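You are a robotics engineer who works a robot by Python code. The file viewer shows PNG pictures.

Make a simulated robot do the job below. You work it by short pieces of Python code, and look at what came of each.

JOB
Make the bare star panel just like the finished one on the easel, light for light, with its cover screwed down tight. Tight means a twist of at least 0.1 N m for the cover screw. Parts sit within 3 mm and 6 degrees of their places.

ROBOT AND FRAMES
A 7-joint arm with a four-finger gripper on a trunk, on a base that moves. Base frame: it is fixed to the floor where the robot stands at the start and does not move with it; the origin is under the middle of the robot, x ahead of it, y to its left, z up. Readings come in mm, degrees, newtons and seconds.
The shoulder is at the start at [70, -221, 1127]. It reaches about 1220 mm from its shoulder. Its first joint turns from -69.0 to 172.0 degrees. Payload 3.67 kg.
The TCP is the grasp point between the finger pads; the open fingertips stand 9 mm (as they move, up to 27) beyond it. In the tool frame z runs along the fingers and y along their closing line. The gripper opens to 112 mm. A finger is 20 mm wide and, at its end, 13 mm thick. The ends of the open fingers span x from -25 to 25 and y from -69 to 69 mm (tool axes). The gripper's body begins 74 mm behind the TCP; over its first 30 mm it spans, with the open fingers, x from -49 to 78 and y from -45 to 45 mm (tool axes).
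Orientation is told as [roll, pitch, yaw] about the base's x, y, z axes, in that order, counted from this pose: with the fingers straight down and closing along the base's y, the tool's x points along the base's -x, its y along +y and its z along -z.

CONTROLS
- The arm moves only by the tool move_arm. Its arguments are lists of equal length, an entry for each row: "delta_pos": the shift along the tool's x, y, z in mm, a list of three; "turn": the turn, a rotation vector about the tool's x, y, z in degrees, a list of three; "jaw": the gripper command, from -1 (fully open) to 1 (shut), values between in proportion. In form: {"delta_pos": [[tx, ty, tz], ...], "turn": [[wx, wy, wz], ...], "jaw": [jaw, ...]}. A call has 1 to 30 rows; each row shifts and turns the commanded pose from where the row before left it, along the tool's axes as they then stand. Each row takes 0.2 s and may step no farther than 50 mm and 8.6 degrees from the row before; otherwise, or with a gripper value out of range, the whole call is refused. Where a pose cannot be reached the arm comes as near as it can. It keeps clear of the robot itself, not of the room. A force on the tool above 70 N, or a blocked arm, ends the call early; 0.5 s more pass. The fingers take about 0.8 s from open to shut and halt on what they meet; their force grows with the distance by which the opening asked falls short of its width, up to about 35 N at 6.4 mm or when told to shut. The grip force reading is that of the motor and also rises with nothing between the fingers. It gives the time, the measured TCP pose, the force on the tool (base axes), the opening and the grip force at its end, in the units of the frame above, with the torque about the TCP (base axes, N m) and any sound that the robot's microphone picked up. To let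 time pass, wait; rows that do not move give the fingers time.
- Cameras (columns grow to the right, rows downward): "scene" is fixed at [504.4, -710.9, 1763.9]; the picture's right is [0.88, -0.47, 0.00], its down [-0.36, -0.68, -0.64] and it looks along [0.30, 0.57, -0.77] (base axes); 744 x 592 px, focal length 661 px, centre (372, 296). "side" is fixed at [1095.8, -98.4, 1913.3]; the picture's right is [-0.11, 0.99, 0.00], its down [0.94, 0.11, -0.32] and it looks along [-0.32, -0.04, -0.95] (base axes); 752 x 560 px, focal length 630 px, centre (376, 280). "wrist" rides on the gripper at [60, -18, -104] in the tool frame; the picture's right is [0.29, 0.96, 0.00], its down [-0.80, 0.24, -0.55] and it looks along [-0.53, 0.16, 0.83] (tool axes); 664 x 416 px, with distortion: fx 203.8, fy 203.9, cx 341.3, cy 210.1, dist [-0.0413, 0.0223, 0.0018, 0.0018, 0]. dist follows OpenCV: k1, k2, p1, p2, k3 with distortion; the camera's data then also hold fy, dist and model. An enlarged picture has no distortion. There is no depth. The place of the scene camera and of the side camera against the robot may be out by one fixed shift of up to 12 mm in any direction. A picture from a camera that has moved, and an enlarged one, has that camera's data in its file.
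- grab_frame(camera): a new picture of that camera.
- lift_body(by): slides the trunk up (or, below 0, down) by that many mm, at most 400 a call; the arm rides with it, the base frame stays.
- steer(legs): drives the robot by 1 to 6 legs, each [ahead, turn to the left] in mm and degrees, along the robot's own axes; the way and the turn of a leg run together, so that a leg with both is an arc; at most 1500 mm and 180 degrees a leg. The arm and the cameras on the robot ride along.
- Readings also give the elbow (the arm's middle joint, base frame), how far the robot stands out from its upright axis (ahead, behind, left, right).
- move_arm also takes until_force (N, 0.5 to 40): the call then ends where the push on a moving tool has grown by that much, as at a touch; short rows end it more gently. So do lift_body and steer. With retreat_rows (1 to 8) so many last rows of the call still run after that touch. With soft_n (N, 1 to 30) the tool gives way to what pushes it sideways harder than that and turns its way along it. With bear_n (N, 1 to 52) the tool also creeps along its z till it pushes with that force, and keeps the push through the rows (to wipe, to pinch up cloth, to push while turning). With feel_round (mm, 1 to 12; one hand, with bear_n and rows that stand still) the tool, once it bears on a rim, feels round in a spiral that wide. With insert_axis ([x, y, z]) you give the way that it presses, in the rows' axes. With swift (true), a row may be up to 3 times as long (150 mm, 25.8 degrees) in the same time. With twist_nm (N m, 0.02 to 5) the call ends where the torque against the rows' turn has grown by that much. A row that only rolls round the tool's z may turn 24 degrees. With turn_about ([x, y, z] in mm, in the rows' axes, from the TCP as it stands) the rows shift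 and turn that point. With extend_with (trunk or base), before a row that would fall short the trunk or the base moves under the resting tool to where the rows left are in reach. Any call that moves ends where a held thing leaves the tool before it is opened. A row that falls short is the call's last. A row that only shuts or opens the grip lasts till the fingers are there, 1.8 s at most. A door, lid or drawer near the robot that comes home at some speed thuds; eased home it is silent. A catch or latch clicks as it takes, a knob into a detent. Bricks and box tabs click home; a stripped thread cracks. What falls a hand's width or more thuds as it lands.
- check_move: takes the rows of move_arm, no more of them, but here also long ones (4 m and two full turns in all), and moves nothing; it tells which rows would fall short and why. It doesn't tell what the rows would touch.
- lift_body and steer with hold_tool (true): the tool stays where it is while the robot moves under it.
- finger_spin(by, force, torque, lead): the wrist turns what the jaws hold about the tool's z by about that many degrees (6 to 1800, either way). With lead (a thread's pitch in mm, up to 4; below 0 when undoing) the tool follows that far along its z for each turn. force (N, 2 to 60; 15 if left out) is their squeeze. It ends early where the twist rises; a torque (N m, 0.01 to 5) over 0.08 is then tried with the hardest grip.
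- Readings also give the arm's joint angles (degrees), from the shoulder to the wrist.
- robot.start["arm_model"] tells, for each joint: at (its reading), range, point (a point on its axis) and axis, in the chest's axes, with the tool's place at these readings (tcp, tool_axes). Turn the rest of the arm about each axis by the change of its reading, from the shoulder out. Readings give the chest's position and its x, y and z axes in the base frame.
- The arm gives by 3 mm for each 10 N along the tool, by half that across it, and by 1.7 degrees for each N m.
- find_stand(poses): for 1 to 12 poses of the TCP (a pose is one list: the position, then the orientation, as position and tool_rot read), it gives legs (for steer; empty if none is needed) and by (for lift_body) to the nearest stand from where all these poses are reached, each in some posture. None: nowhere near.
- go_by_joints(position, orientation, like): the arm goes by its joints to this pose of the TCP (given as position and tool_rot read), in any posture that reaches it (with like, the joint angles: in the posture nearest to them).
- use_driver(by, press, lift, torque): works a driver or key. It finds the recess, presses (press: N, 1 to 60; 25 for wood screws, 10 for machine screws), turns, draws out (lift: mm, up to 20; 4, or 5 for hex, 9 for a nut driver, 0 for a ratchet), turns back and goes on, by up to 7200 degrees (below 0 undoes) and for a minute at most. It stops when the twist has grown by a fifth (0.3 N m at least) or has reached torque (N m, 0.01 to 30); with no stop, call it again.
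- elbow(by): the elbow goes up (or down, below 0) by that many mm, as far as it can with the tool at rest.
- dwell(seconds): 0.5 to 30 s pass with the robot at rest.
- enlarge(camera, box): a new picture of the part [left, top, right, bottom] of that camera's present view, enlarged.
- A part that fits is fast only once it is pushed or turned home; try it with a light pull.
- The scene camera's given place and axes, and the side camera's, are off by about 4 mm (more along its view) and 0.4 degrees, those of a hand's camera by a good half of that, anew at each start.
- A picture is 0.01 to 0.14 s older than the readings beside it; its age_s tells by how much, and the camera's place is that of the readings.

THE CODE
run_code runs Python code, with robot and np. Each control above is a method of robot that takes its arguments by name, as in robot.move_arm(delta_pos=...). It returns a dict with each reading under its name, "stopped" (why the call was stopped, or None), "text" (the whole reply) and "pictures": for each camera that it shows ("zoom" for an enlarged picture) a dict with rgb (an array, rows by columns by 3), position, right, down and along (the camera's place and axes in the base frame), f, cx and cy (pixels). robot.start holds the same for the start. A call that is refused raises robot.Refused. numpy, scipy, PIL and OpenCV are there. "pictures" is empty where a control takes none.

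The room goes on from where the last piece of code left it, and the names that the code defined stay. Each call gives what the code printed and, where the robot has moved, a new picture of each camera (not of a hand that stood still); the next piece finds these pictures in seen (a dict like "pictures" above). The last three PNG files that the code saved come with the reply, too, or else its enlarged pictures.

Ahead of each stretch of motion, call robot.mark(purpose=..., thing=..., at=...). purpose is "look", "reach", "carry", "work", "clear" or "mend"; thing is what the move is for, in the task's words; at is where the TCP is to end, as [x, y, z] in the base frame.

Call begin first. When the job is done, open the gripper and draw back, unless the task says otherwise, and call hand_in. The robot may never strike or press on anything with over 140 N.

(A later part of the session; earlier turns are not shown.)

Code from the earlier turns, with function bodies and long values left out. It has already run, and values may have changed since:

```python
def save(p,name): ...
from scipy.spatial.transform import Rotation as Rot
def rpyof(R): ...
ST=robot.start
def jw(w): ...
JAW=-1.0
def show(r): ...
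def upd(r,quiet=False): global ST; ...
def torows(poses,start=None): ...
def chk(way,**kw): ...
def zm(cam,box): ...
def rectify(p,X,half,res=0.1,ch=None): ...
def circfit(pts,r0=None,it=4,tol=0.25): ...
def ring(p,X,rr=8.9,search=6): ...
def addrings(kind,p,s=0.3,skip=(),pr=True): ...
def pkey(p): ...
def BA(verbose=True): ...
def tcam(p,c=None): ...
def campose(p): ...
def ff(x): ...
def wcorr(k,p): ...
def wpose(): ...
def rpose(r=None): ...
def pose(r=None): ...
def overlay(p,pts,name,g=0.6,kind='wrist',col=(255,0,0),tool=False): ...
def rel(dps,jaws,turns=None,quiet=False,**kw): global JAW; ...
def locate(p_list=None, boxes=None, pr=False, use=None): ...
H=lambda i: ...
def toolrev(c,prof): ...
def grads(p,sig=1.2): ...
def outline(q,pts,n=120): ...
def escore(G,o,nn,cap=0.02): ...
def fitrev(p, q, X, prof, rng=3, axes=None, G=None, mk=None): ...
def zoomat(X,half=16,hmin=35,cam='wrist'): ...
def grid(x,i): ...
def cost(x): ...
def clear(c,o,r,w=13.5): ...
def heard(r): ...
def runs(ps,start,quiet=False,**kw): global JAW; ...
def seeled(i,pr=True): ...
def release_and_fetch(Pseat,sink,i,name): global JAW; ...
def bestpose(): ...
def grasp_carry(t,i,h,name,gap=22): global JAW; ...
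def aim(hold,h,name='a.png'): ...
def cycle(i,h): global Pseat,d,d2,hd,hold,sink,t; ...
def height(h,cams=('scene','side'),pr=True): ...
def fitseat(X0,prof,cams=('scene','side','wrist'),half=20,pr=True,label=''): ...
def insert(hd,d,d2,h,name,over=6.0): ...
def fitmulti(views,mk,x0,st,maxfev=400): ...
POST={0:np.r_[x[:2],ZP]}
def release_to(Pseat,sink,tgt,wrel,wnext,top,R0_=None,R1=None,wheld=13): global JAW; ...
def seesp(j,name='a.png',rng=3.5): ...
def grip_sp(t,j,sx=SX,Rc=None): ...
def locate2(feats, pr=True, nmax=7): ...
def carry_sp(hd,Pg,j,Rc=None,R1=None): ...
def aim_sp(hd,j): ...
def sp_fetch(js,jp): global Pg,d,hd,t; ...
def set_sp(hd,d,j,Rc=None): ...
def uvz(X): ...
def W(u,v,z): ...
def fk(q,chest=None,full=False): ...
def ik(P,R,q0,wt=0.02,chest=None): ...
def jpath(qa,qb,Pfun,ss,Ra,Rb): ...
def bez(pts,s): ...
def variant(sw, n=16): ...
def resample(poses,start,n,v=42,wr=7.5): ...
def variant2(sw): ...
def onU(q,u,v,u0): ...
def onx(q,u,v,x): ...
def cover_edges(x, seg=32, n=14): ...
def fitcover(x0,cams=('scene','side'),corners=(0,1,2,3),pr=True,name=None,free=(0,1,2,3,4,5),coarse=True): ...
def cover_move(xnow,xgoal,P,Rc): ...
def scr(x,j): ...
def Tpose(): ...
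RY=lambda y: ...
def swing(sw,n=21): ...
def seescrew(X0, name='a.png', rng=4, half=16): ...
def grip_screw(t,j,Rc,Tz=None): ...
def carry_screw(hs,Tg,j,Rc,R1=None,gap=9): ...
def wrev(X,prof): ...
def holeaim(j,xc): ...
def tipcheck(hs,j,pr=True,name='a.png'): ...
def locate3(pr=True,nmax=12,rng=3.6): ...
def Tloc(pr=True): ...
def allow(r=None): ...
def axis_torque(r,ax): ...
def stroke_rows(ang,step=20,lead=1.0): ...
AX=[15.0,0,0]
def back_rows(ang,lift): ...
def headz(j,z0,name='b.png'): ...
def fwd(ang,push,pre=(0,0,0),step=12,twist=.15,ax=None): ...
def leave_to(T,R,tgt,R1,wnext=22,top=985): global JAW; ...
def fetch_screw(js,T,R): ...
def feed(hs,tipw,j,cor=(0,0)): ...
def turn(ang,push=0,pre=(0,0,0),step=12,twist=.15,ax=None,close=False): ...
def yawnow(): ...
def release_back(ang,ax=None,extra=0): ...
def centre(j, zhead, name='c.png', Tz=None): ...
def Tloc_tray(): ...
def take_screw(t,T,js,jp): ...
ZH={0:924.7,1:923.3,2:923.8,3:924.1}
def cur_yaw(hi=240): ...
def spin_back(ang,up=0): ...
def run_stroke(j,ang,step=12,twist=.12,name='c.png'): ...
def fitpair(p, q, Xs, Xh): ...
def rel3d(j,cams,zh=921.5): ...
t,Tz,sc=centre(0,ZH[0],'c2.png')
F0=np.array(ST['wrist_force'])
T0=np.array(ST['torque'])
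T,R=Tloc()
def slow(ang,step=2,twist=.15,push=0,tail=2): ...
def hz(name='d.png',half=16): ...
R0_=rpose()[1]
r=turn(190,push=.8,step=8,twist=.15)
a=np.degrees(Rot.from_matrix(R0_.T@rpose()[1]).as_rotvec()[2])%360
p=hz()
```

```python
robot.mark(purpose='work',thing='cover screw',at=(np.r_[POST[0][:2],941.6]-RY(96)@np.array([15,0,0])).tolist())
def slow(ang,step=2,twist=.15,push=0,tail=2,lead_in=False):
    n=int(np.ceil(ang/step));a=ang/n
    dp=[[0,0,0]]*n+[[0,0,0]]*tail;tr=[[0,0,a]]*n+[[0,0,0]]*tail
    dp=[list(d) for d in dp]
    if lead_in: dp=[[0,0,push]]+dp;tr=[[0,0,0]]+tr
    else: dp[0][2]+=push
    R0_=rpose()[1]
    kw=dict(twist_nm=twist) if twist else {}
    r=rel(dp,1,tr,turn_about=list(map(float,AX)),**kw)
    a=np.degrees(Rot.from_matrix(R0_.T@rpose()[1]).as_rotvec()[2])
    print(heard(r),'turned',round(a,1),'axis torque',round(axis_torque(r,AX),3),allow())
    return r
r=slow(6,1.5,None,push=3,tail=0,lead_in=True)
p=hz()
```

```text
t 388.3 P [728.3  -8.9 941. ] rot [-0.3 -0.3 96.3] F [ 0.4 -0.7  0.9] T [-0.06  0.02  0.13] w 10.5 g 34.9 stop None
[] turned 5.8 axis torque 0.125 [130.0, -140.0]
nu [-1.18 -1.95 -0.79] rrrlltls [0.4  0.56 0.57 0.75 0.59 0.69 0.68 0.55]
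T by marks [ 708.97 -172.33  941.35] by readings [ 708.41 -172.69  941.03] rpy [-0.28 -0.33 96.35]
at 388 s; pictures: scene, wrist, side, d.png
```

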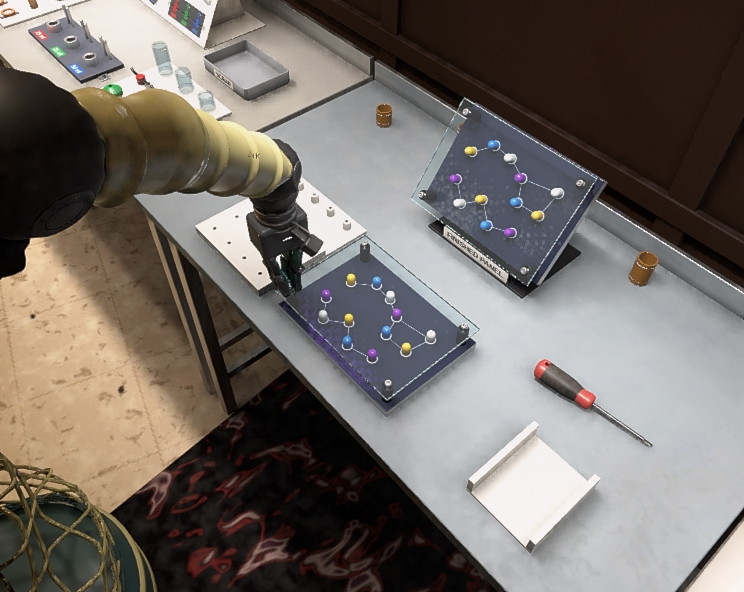

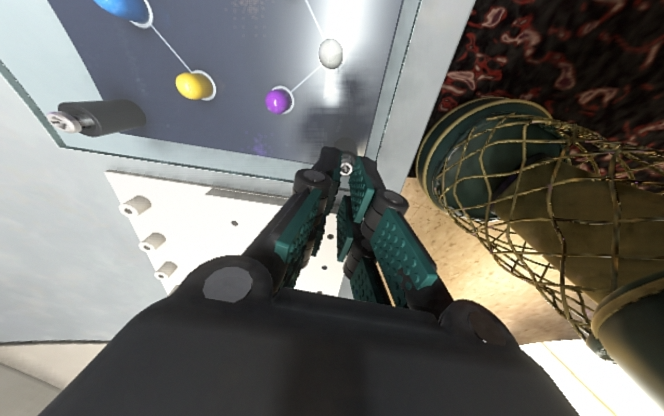

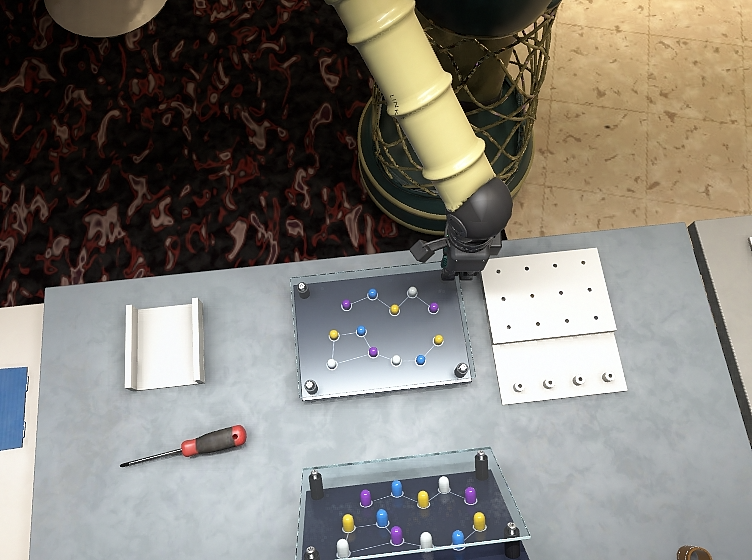

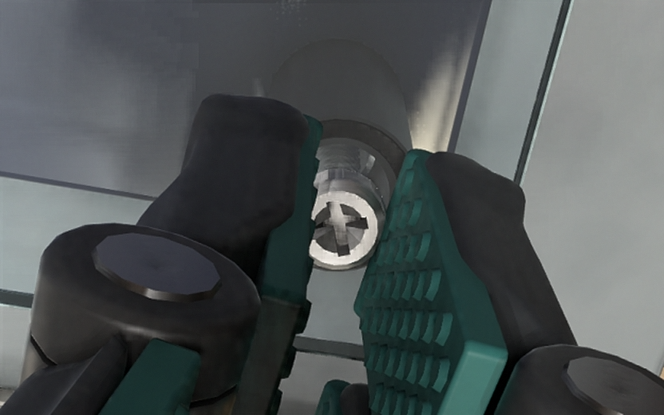

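```python
g=robot.grab_frame(camera='wrist');print(g.keys());print(g['text'][:600])
vals=[]
for i in range(6):
    g=robot.grab_frame(camera='wrist')
    if 'torque' in g: vals.append(np.r_[g['time_s'],g['wrist_force'],g['torque'],axis_torque(g,AX)])
print(np.array(vals))
```

```text
dict_keys(['stopped', 'text', 'taken', 'pictures'])
taken
[]
at 388 s; pictures: none, as the robot has not moved
```

```python
def avg(n=6):
    vals=[]
    for i in range(n):
        g=robot.dwell(seconds=.5);upd(g,True)
        vals.append(np.r_[g['time_s'],g['wrist_force'],g['torque'],axis_torque(g,AX)])
    vals=np.array(vals);print(np.round(vals,3));print('mean',np.round(vals.mean(0),3));return g
g=avg(5);print(g['text'])
```

```text
[[388.8    1.3    0.3    0.2   -0.02  -0.01   0.01  -0.01]
 [389.3    1.     0.5    0.1    0.03  -0.02   0.02   0.  ]
 [389.8    1.5   -0.4    0.4   -0.02  -0.05   0.06   0.04]
 [390.4    1.6   -1.7    0.5   -0.12  -0.04   0.05   0.03]
 [390.9    1.3    0.2    0.3   -0.05  -0.07   0.06   0.04]]
mean [389.84   1.34  -0.22   0.3   -0.04  -0.04   0.04   0.02]
time_s: 390.9
position: [728.4, -8.8, 941.0]
tool_rot: [-0.3, -0.2, 96.0]
wrist_force: [1.3, 0.2, 0.3]
mean force: [1.4, -0.36, 0.4]
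torque: [-0.05, -0.07, 0.06]
gripper_width: 10.5
grasp_force: 34.9
joint angles: [134.1, 8.0, 32.7, 101.4, -39.7, -46.9, -47.5]
elbow: [463.7, -275.8, 1463.4]
trunk travel left (down, up): [-574.0, 266.0]
robot x, y, heading: [-1.0, -0.4, 0.2]
stands out: [796.0, 280.0, 300.0, 355.0]
chest position: [0.4, 0.7, 1129.3]
chest axes: [[1.0, 0.0, -0.0001], [0.0, 1.0, -0.0001], [0.0001, 0.0001, 1.0]]
at 391 s; pictures: scene, wrist, side
```

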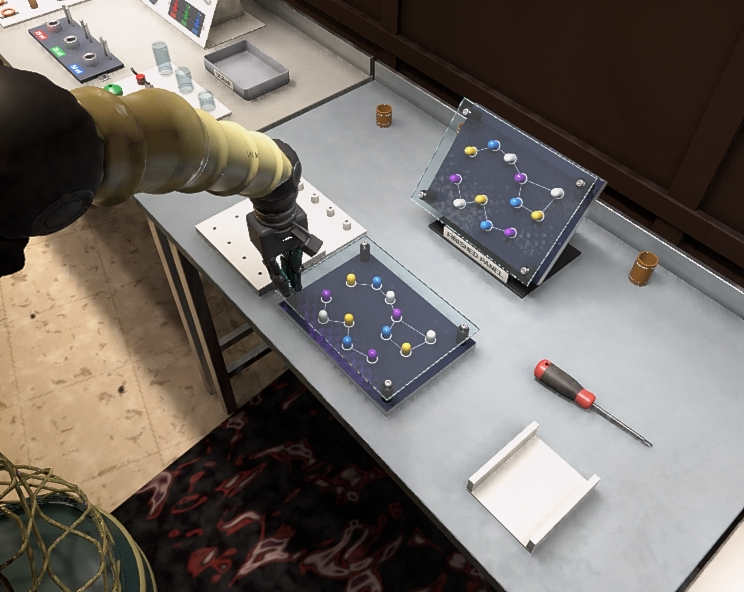

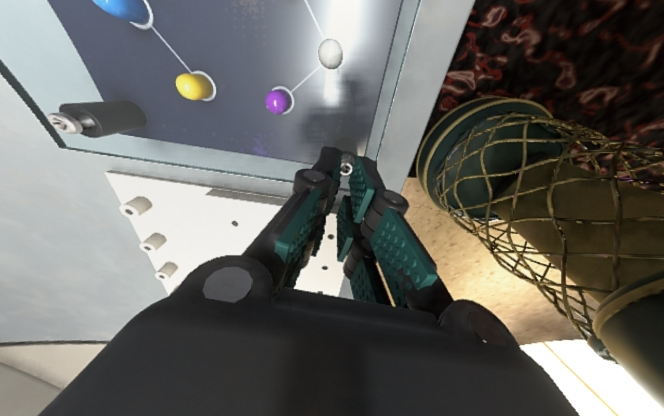

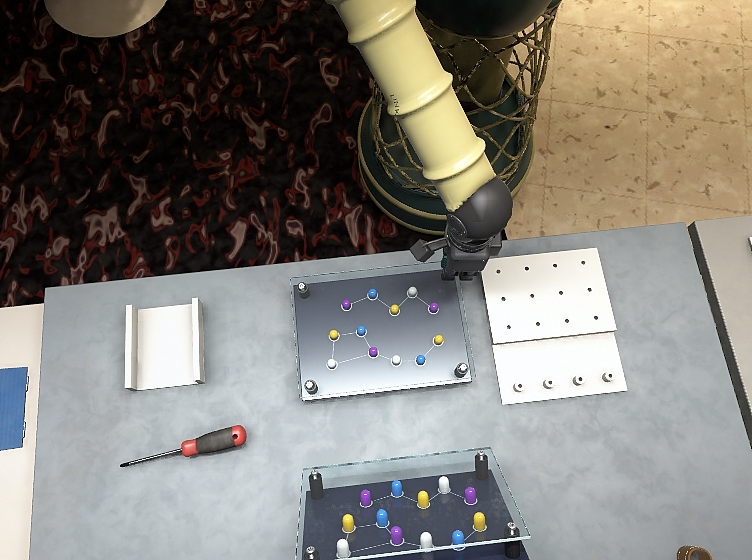

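```python
robot.mark(purpose='work',thing='cover screw',at=(np.r_[POST[0][:2],941.4]-RY(76)@np.array([15,0,0])).tolist())
for i in range(4):
    r=slow(5,5,None,push=0.0,tail=0)
    if r['stopped'] or r['gripper_width']<10: break
p=hz()
```

```text
t 391.3 P [730.3  -8.3 942. ] rot [-0.2 -0.2 91.4] F [-1.2 -1.1  1. ] T [-0.04  0.05  0.16] w 10.9 g 34.8 stop None
[] turned 4.6 axis torque 0.178 [120.0, -150.0]
t 391.9 P [731.6  -9.3 943.1] rot [-0.2 -0.4 86.2] F [-0.3 -0.3  0.4] T [-0.01 -0.01  0.12] w 10.9 g 34.8 stop None
[] turned 5.2 axis torque 0.124 [120.0, -150.0]
t 392.5 P [731.4  -8.1 942.9] rot [-0.1 -0.5 81.2] F [ 0.3  1.5 -0.3] T [0.04 0.   0.06] w 10.9 g 34.9 stop None
[] turned 5.0 axis torque 0.059 [110.0, -160.0]
t 393.0 P [732.7  -9.8 942.1] rot [ 0.  -0.5 76.3] F [-0.2 -0.4  0.2] T [-0.03  0.01  0.08] w 10.9 g 34.2 stop None
[] turned 4.9 axis torque 0.081 [110.0, -160.0]
nu [-1.26  1.08 -0.29] rrlrlrrlls [0.42 0.58 0.6  0.62 0.62 0.59 0.59 0.73 0.69 0.47]
T by marks [ 714.13 -173.73  941.73] by readings [ 712.76 -175.34  941.13] rpy [-0.03 -0.36 76.34]
at 393 s; pictures: scene, wrist, side, d.png
```

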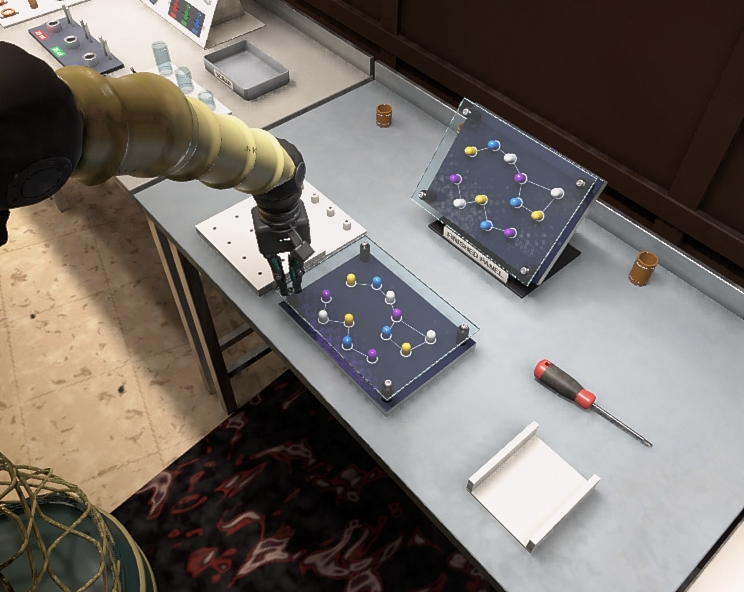

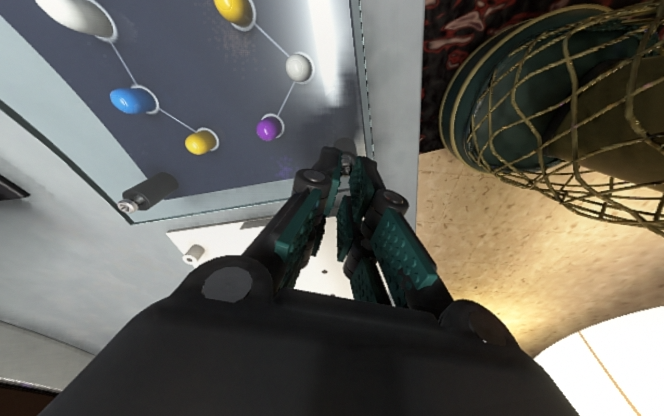

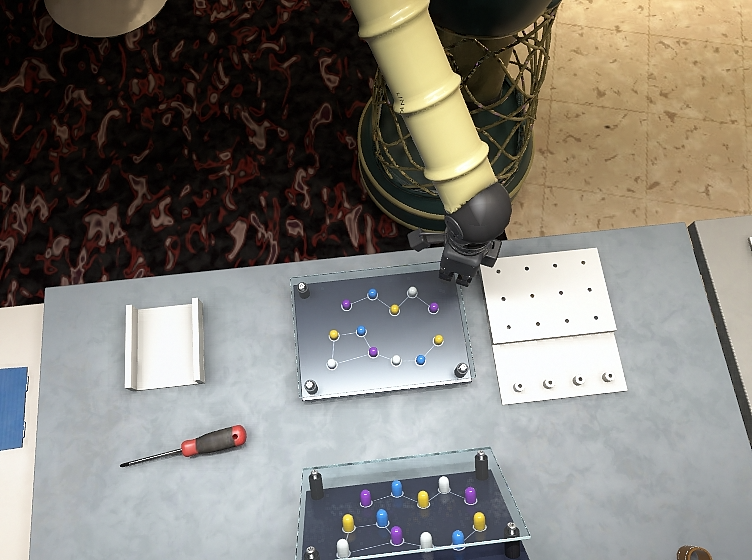

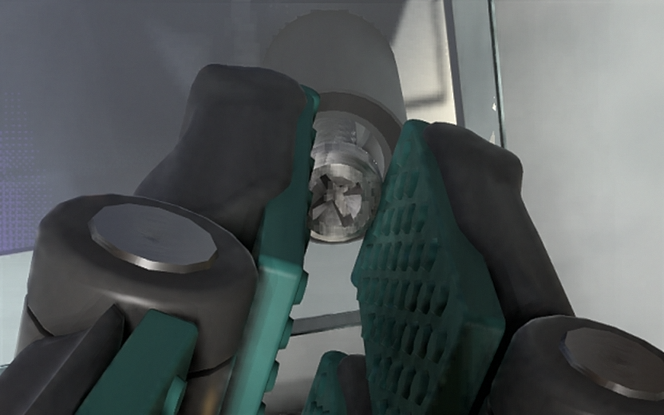

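```python
def goto_post(j,yaw,z=944.5):
    global JAW
    T,R=Tloc()
    R1=RY(yaw);tgt=np.r_[POST[j][:2],z]-R1@np.array([15.,0,0])
    robot.mark(purpose='reach',thing='cover screw',at=tgt.tolist())
    JAW=jw(20)
    ps=leave_to(T,R,tgt,R1,wnext=20)
    ps=[(T,R,jw(20))]+list(ps)
    return ps,(T,R)
ps,st=goto_post(3,198)
print(len(ps));print([ (np.round(uvz(p[0])).tolist(),round(rpyof(p[1])[2]),round(p[2],2)) for p in ps])
rows=torows(ps,st)
print(robot.check_move(**{k:v[:30] for k,v in rows.items()})['text'])
```

```text
nu [-1.25  1.1  -0.31] rrlrlrrlls [0.41 0.58 0.59 0.62 0.61 0.59 0.59 0.74 0.69 0.47]
T by marks [ 714.12 -173.73  941.75] by readings [ 712.76 -175.34  941.13] rpy [-0.03 -0.36 76.34]
20
[([714.0, -174.0, 942.0], 76, 0.64), ([714.0, -174.0, 951.0], 76, np.float64(0.64)), ([717.0, -179.0, 965.0], 78, np.float64(0.64)), ([725.0, -194.0, 970.0], 86, np.float64(0.64)), ([735.0, -211.0, 976.0], 94, np.float64(0.64)), ([744.0, -229.0, 982.0], 102, np.float64(0.64)), ([754.0, -246.0, 985.0], 110, np.float64(0.64)), ([763.0, -263.0, 984.0], 118, np.float64(0.64)), ([773.0, -281.0, 983.0], 127, np.float64(0.64)), ([782.0, -298.0, 982.0], 135, np.float64(0.64)), ([792.0, -315.0, 981.0], 143, np.float64(0.64)), ([802.0, -333.0, 980.0], 151, np.float64(0.64)), ([811.0, -350.0, 979.0], 159, np.float64(0.64)), ([821.0, -367.0, 978.0], 167, np.float64(0.64)), ([830.0, -385.0, 977.0], 176, np.float64(0.64)), ([840.0, -402.0, 977.0], -176, np.float64(0.64)), ([849.0, -419.0, 976.0], -168, np.float64(0.64)), ([856.0, -431.0, 969.0], -162, np.float64(0.64)), ([856.0, -432.0, 951.0], -162, np.float64(0.64)), ([856.0, -432.0, 944.0], -162, np.float64(0.64))]
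every row is in reach
at 393 s; pictures: scene, wrist, side, 2563_zoom.png, 2565_zoom.png, 2567_zoom.png
```

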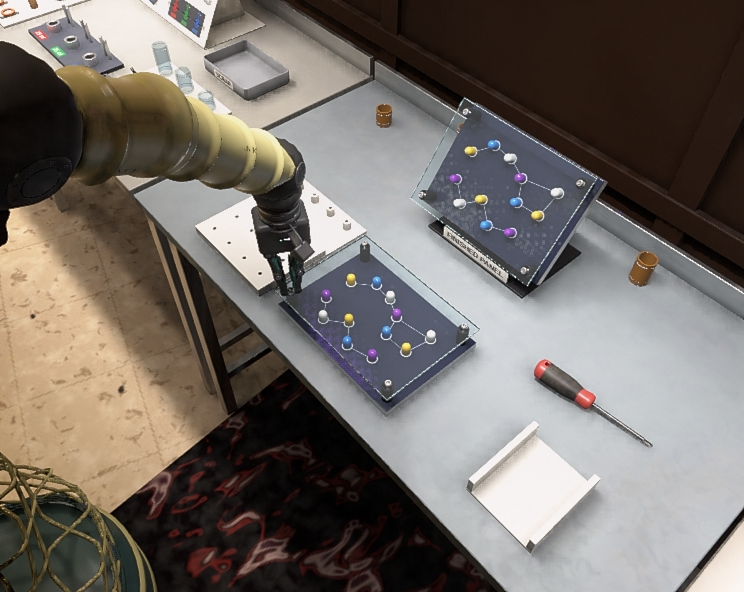

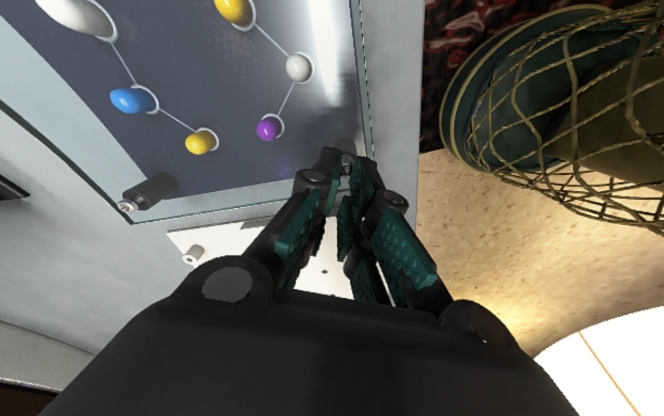

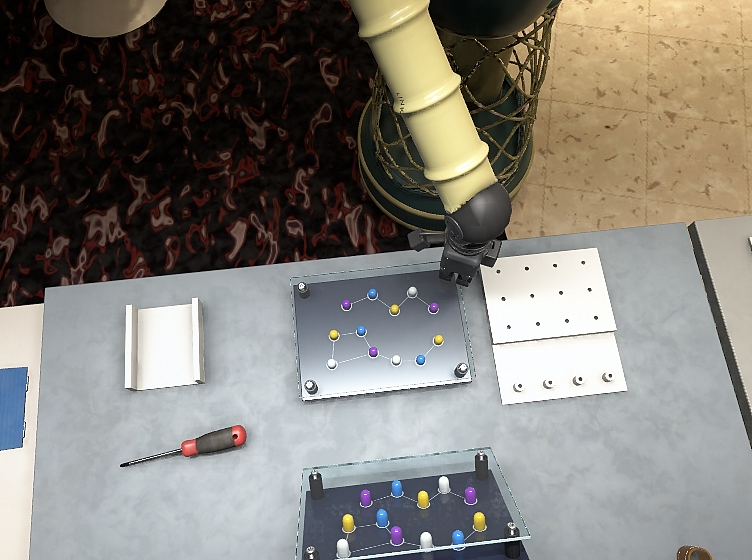

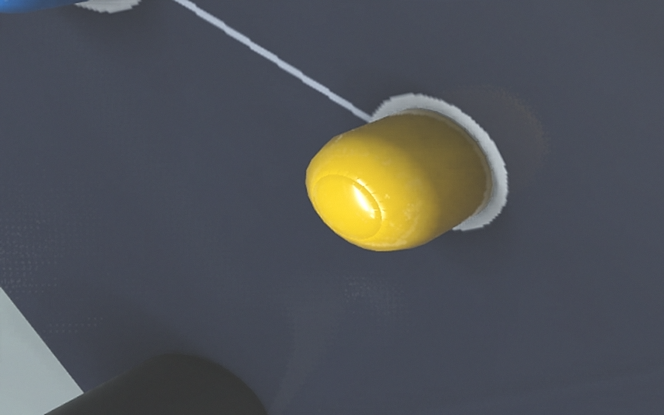

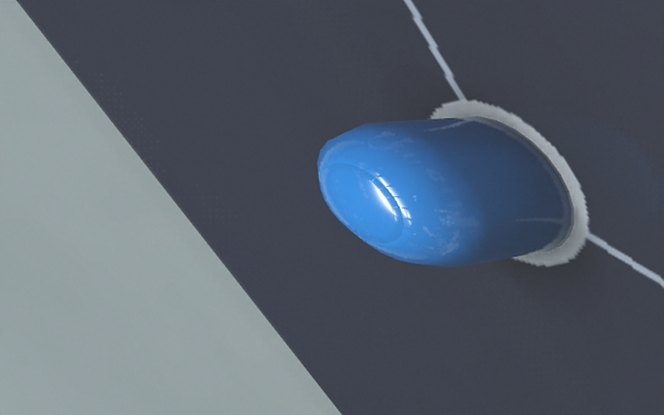

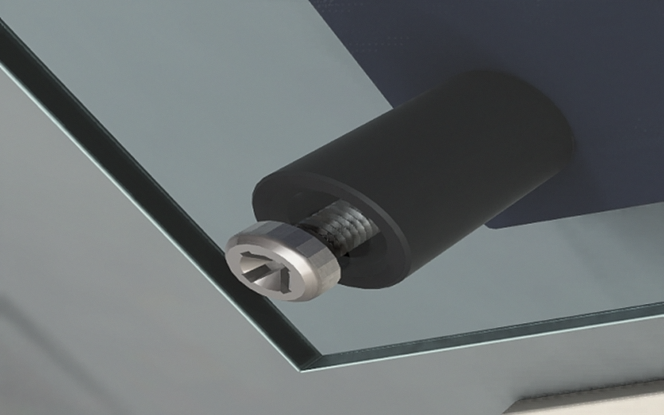

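```python
r=runs(ps,st)
print(allow(),r['joint angles'])
t,Tz,sc=centre(3,ZH[3],'c.png')
```

```text
t 397.7 P [ 927.8 -231.6  945.8] rot [   0.1    0.4 -162.3] F [1.3 0.6 0.7] T [-0.02  0.02 -0.02] w 20.5 g 0.0 stop None
[360.0, 0.0] [114.9, 27.1, 47.2, 71.1, -57.6, -70.4, -167.7]
head [18.55 -1.7  20.91] 0.68 post by marks [18.82 -1.53 21.35] T z 945.01 rpy [   0.09    0.54 -162.29]
at 398 s; pictures: scene, wrist, side, c.png
```

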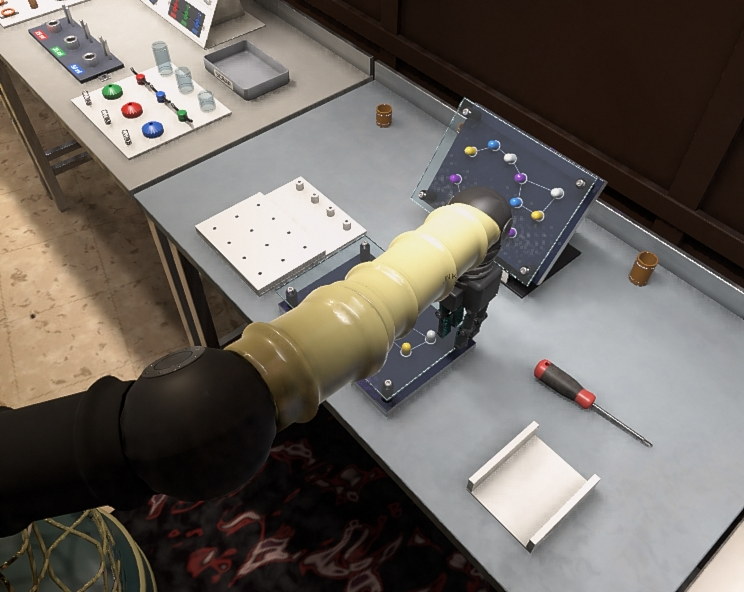

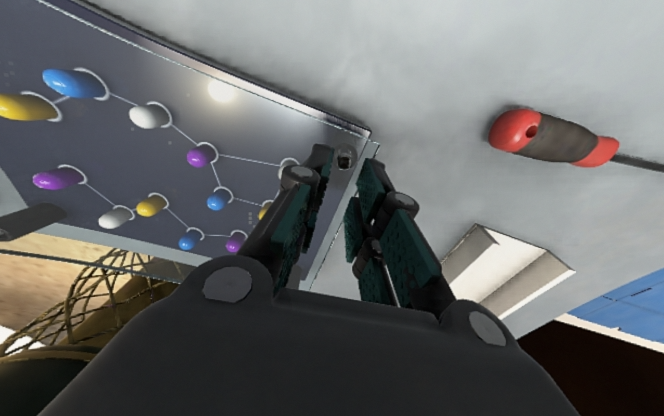

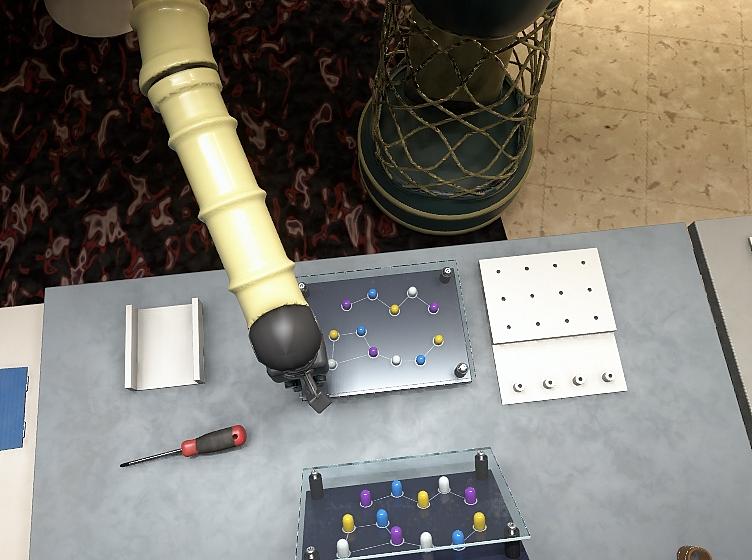

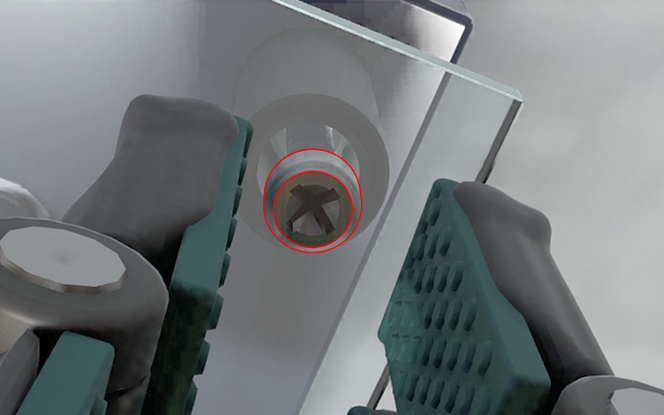

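```python
def run_stroke(j,ang,step=13,twist=.15,name='c.png'):
    t,Tz,sc=centre(j,ZH[j],name)
    assert sc>.5 and abs(t[0]-15)<4.5 and abs(t[1])<3
    Tg=max(941.5,min(ZH[j]+20.0,941.9+ang/360))
    robot.mark(purpose='work',thing='cover screw',at=(np.r_[POST[j][:2],Tg]-rpose()[1]@Rot.from_euler('z',ang,degrees=True).apply([15,0,0])).tolist())
    R0_=rpose()[1]
    r=turn(ang,push=0.3,pre=(t[0]-15,t[1],Tz-Tg),close=True,step=step,twist=twist)
    a=np.degrees(Rot.from_matrix(R0_.T@rpose()[1]).as_rotvec()[2])%360
    ZH[j]-=a/360
    print('turned',round(a),'head z est',round(ZH[j],2),'w',r['gripper_width'])
    return r,a
r,a=run_stroke(3,300)
p=hz()
```

```text
head [18.5  -1.7  20.91] 0.68 post by marks [18.82 -1.54 21.36] T z 945.01 rpy [   0.09    0.54 -162.29]
t 405.2 P [ 942.  -239.7  944. ] rot [   0.3   -0.3 -102.5] F [-5.1 -4.1  2.7] T [0.   0.07 0.05] w 10.3 g 34.0 stop None
[] axis torque -0.011 [100.0, -300.0] [124.5, -1.7, -4.9, 67.6, 5.7, -56.9, 98.2]
turned 300 head z est 923.27 w 10.3
nu [ 1.99 -1.71 -2.31] rrrlrlls [0.55 0.62 0.55 0.56 0.55 0.7  0.63 0.4 ]
T by marks [ 864.   -445.32  943.2 ] by readings [ 864.44 -445.72  942.76] rpy [   0.3    -0.22 -102.61]
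at 405 s; pictures: scene, wrist, side, c.png, d.png
```

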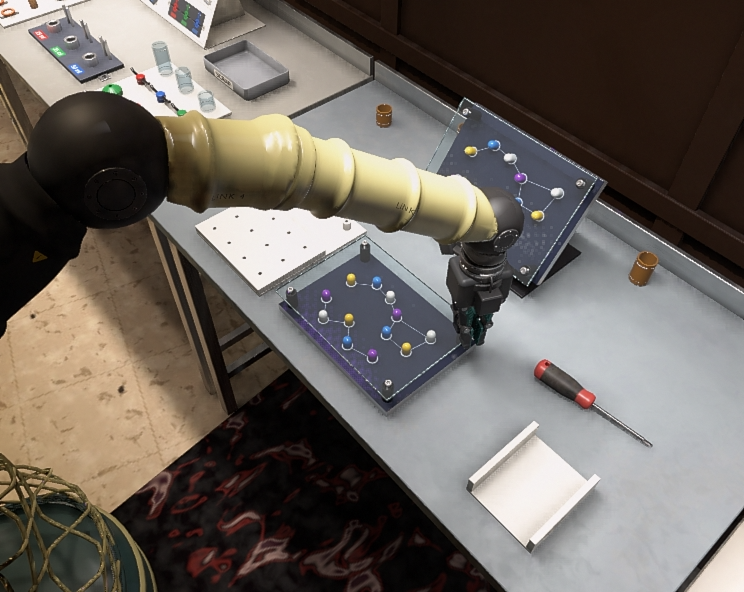

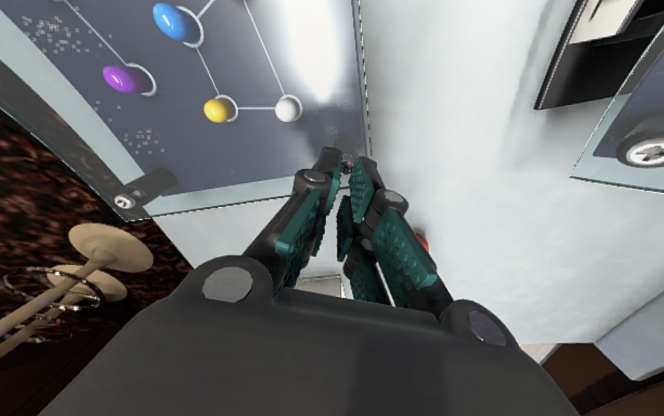

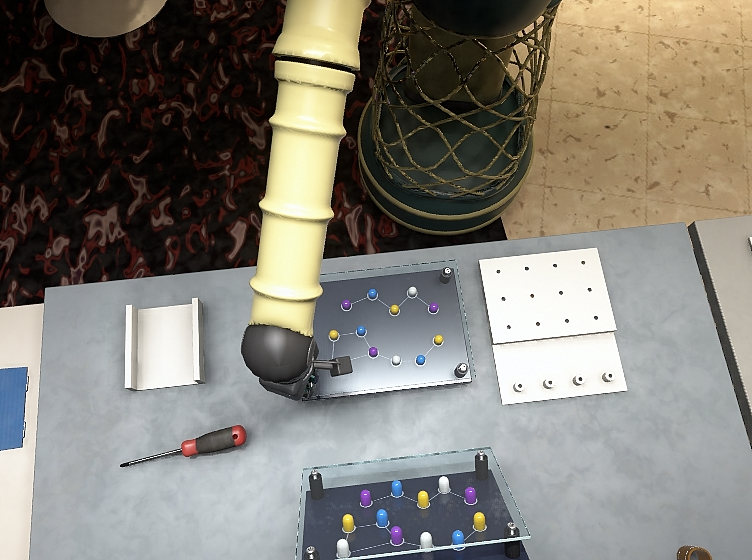

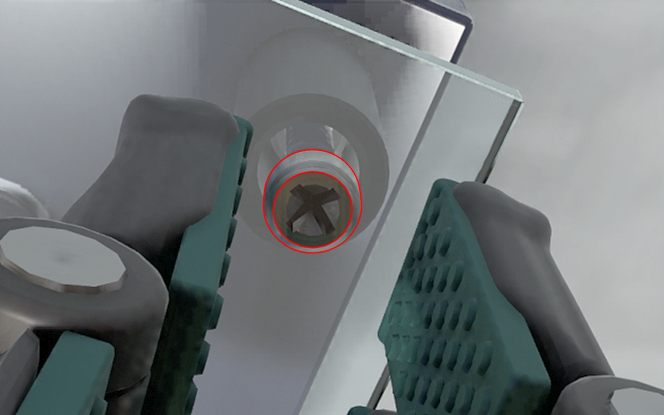

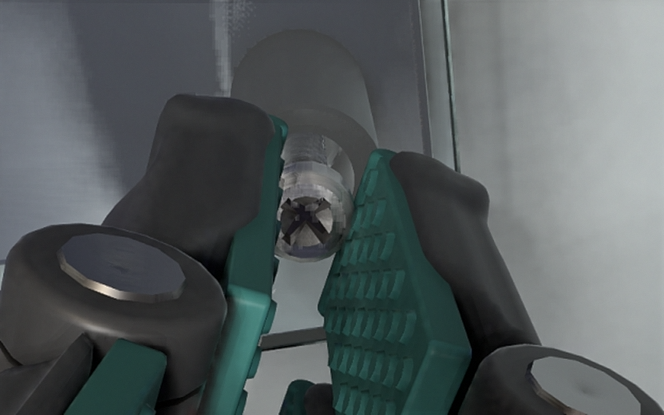

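```python
def back(j,ang,extra=0):
    robot.mark(purpose='reach',thing='cover screw',at=(np.r_[POST[j][:2],943.7]-rpose()[1]@Rot.from_euler('z',-ang,degrees=True).apply([15,0,0])).tolist())
    r=release_back(ang,extra=extra);print(allow(),r['joint angles']);return r
r=back(3,295,extra=.3)
r,a=run_stroke(3,295)
p=hz()
```

```text
t 409.8 P [ 930.6 -228.7  944.5] rot [   0.1    0.2 -167.2] F [0.2 0.3 0.6] T [-0.03  0.02 -0.02] w 20.6 g 0.1 stop None
[360.0, -10.0] [114.7, 26.2, 46.8, 70.1, -56.9, -70.5, -163.1]
head [13.85  0.   20.25] 0.69 post by marks [14.19  0.24 20.35] T z 943.51 rpy [   0.1     0.19 -167.28]
t 416.1 P [ 941.7 -237.6  943.7] rot [   0.6    0.  -102.7] F [ 0.6 -2.6  0.5] T [-0.01  0.   -0.03] w 10.7 g 34.8 stop None
[] axis torque -0.013 [100.0, -300.0] [124.8, -1.8, -4.9, 68.1, 6.1, -56.4, 97.9]
turned 296 head z est 922.45 w 10.7
nu [ 2.23 -1.06 -1.49] rrrlrllls [0.54 0.6  0.54 0.55 0.54 0.68 0.64 0.62 0.43]
T by marks [ 864.81 -443.89  942.8 ] by readings [ 864.9  -443.44  942.57] rpy [   0.58    0.15 -102.5 ]
at 416 s; pictures: scene, wrist, side, c.png, d.png
```

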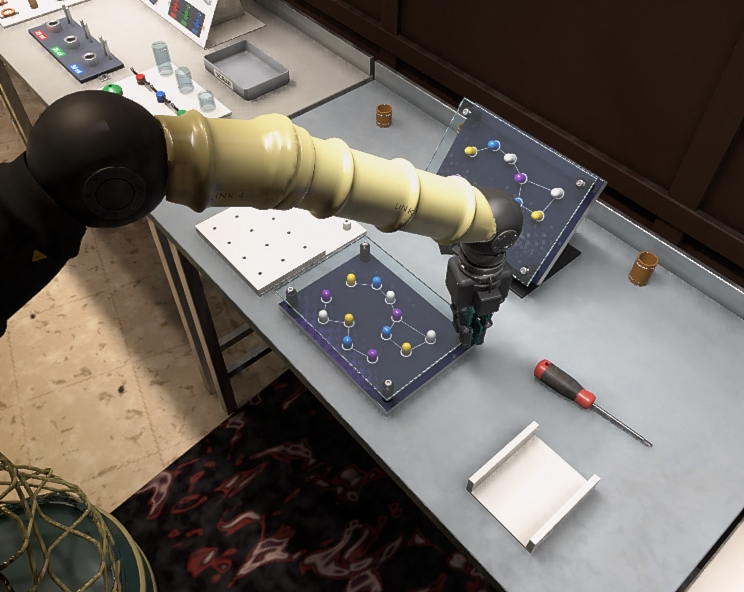

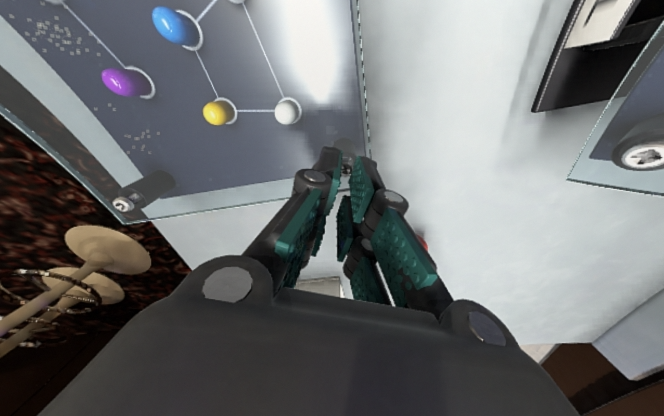

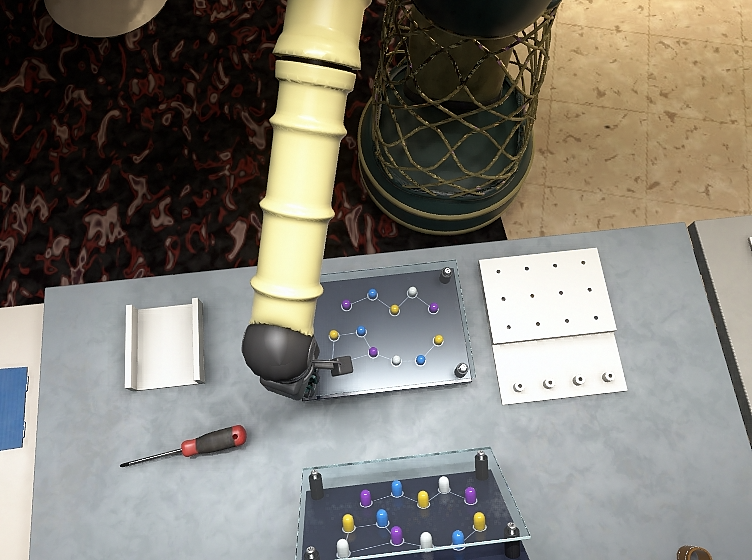

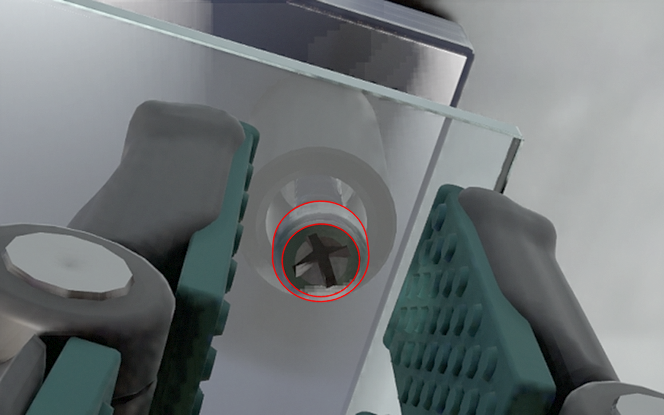

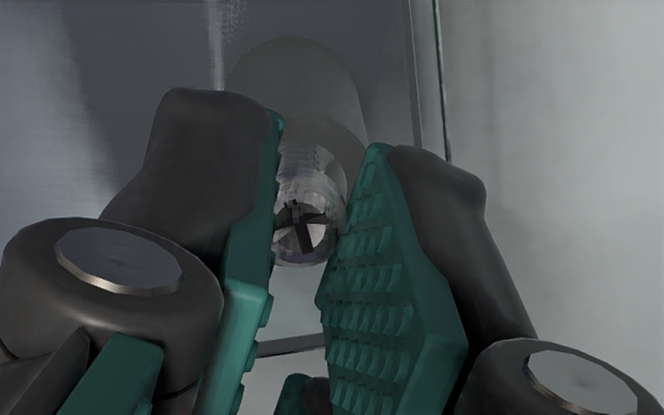

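```python
r=back(3,295,extra=.6)
r,a=run_stroke(3,295)
p=hz()
```

```text
t 420.5 P [ 929.5 -227.3  943.4] rot [   0.1    0.5 -167.3] F [ 0.   0.7 -0.8] T [-0.04 -0.02 -0.01] w 19.5 g 0.1 stop None
[360.0, -10.0] [114.1, 26.8, 48.1, 70.5, -58.3, -70.7, -162.4]
head [14.9   0.75 20.91] 0.71 post by marks [15.38  0.8  21.34] T z 943.35 rpy [   0.23    0.47 -167.31]
t 426.5 P [ 941.2 -239.5  942.2] rot [   0.5    0.1 -102.7] F [1.6 3.3 0.1] T [ 0.02  0.01 -0.03] w 10.9 g 35.2 stop None
[] axis torque -0.017 [100.0, -300.0] [124.6, -1.5, -4.5, 68.0, 5.5, -56.4, 98.4]
turned 295 head z est 921.62 w 10.9
nu [ 2.44 -1.68 -2.42] rrrlrlls [0.54 0.61 0.55 0.58 0.54 0.68 0.63 0.42]
T by marks [ 864.67 -444.19  942.21] by readings [ 864.19 -444.96  941.31] rpy [   0.51    0.05 -102.62]
at 427 s; pictures: scene, wrist, side, c.png, d.png
```

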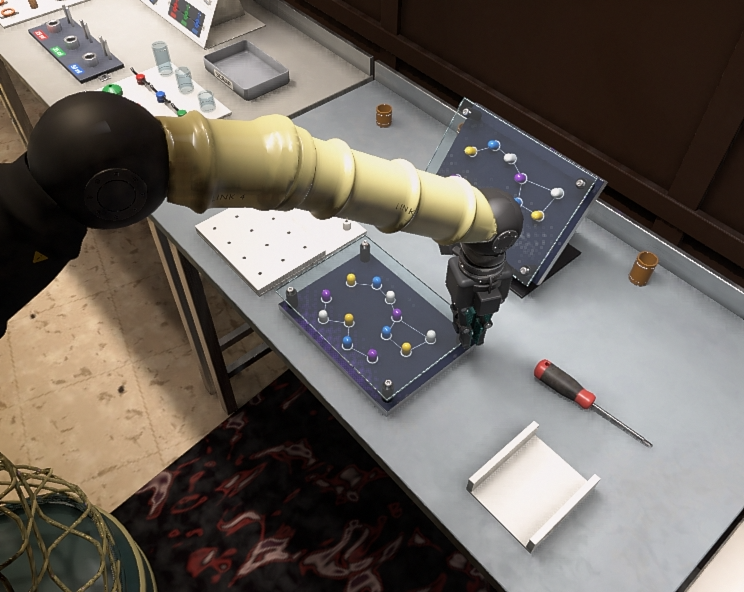

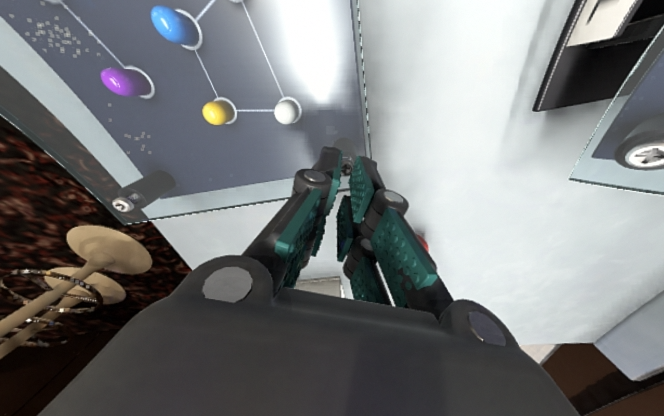

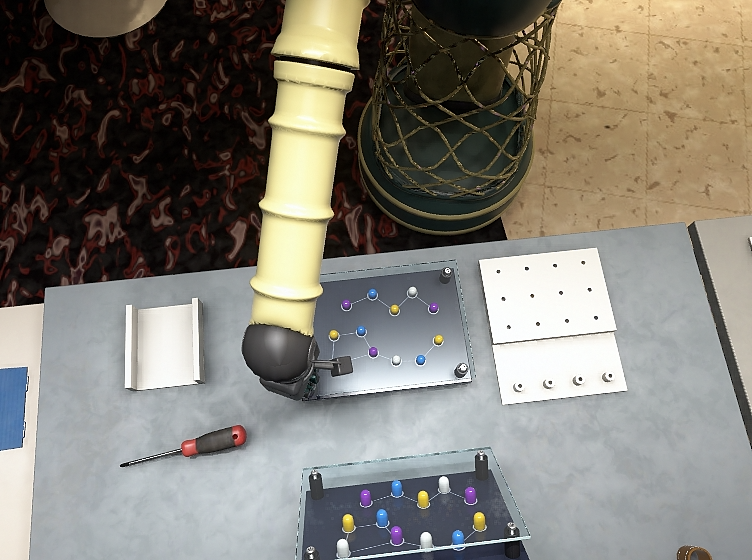

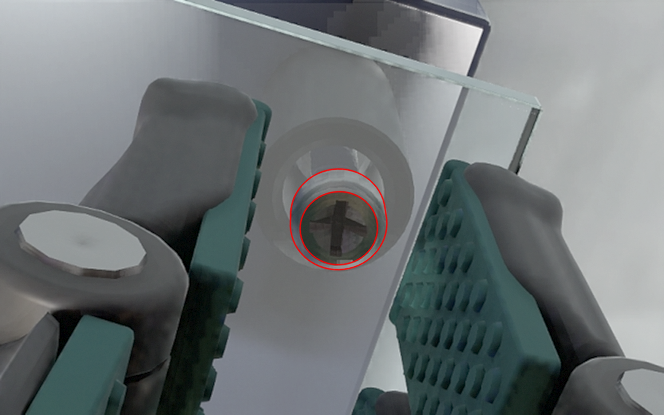

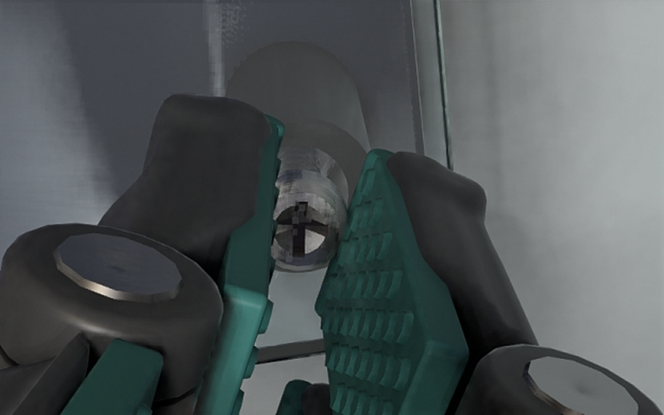

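```python
r=back(3,295,extra=1.0)
r,a=run_stroke(3,280,step=12)
p=hz()
```

```text
t 430.9 P [ 928.2 -229.1  945.5] rot [   0.     0.5 -167.1] F [-0.8  0.4 -0.5] T [-0.01  0.01  0.  ] w 19.4 g 0.1 stop None
[360.0, -10.0] [114.4, 27.0, 47.9, 70.8, -58.0, -70.7, -162.7]
head [15.95 -0.25 22.  ] 0.68 post by marks [15.67  0.12 22.05] T z 943.62 rpy [   0.04    0.41 -167.1 ]
t 437.7 P [ 954.4 -236.3  941.7] rot [ -0.1   0.  -50.2] F [-1.1 -0.2 -6.1] T [-0.03 -0.01 -0.01] w 10.3 g 34.1 stop stopped in row 25: the torque grew by the amount asked; the commanded pose is now the measured one
[] axis torque -0.025 [140.0, -250.0] [122.9, 5.1, 6.7, 64.5, -9.9, -59.0, 54.7]
turned 243 head z est 920.95 w 10.3
nu [ 2.13 -0.72 -1.41] rl [0.58 0.69]
T by marks [ 878.46 -445.02  941.59] by readings [ 878.02 -445.29  940.91] rpy [ -0.08  -0.03 -50.  ]
at 438 s; pictures: scene, wrist, side, c.png, d.png
```

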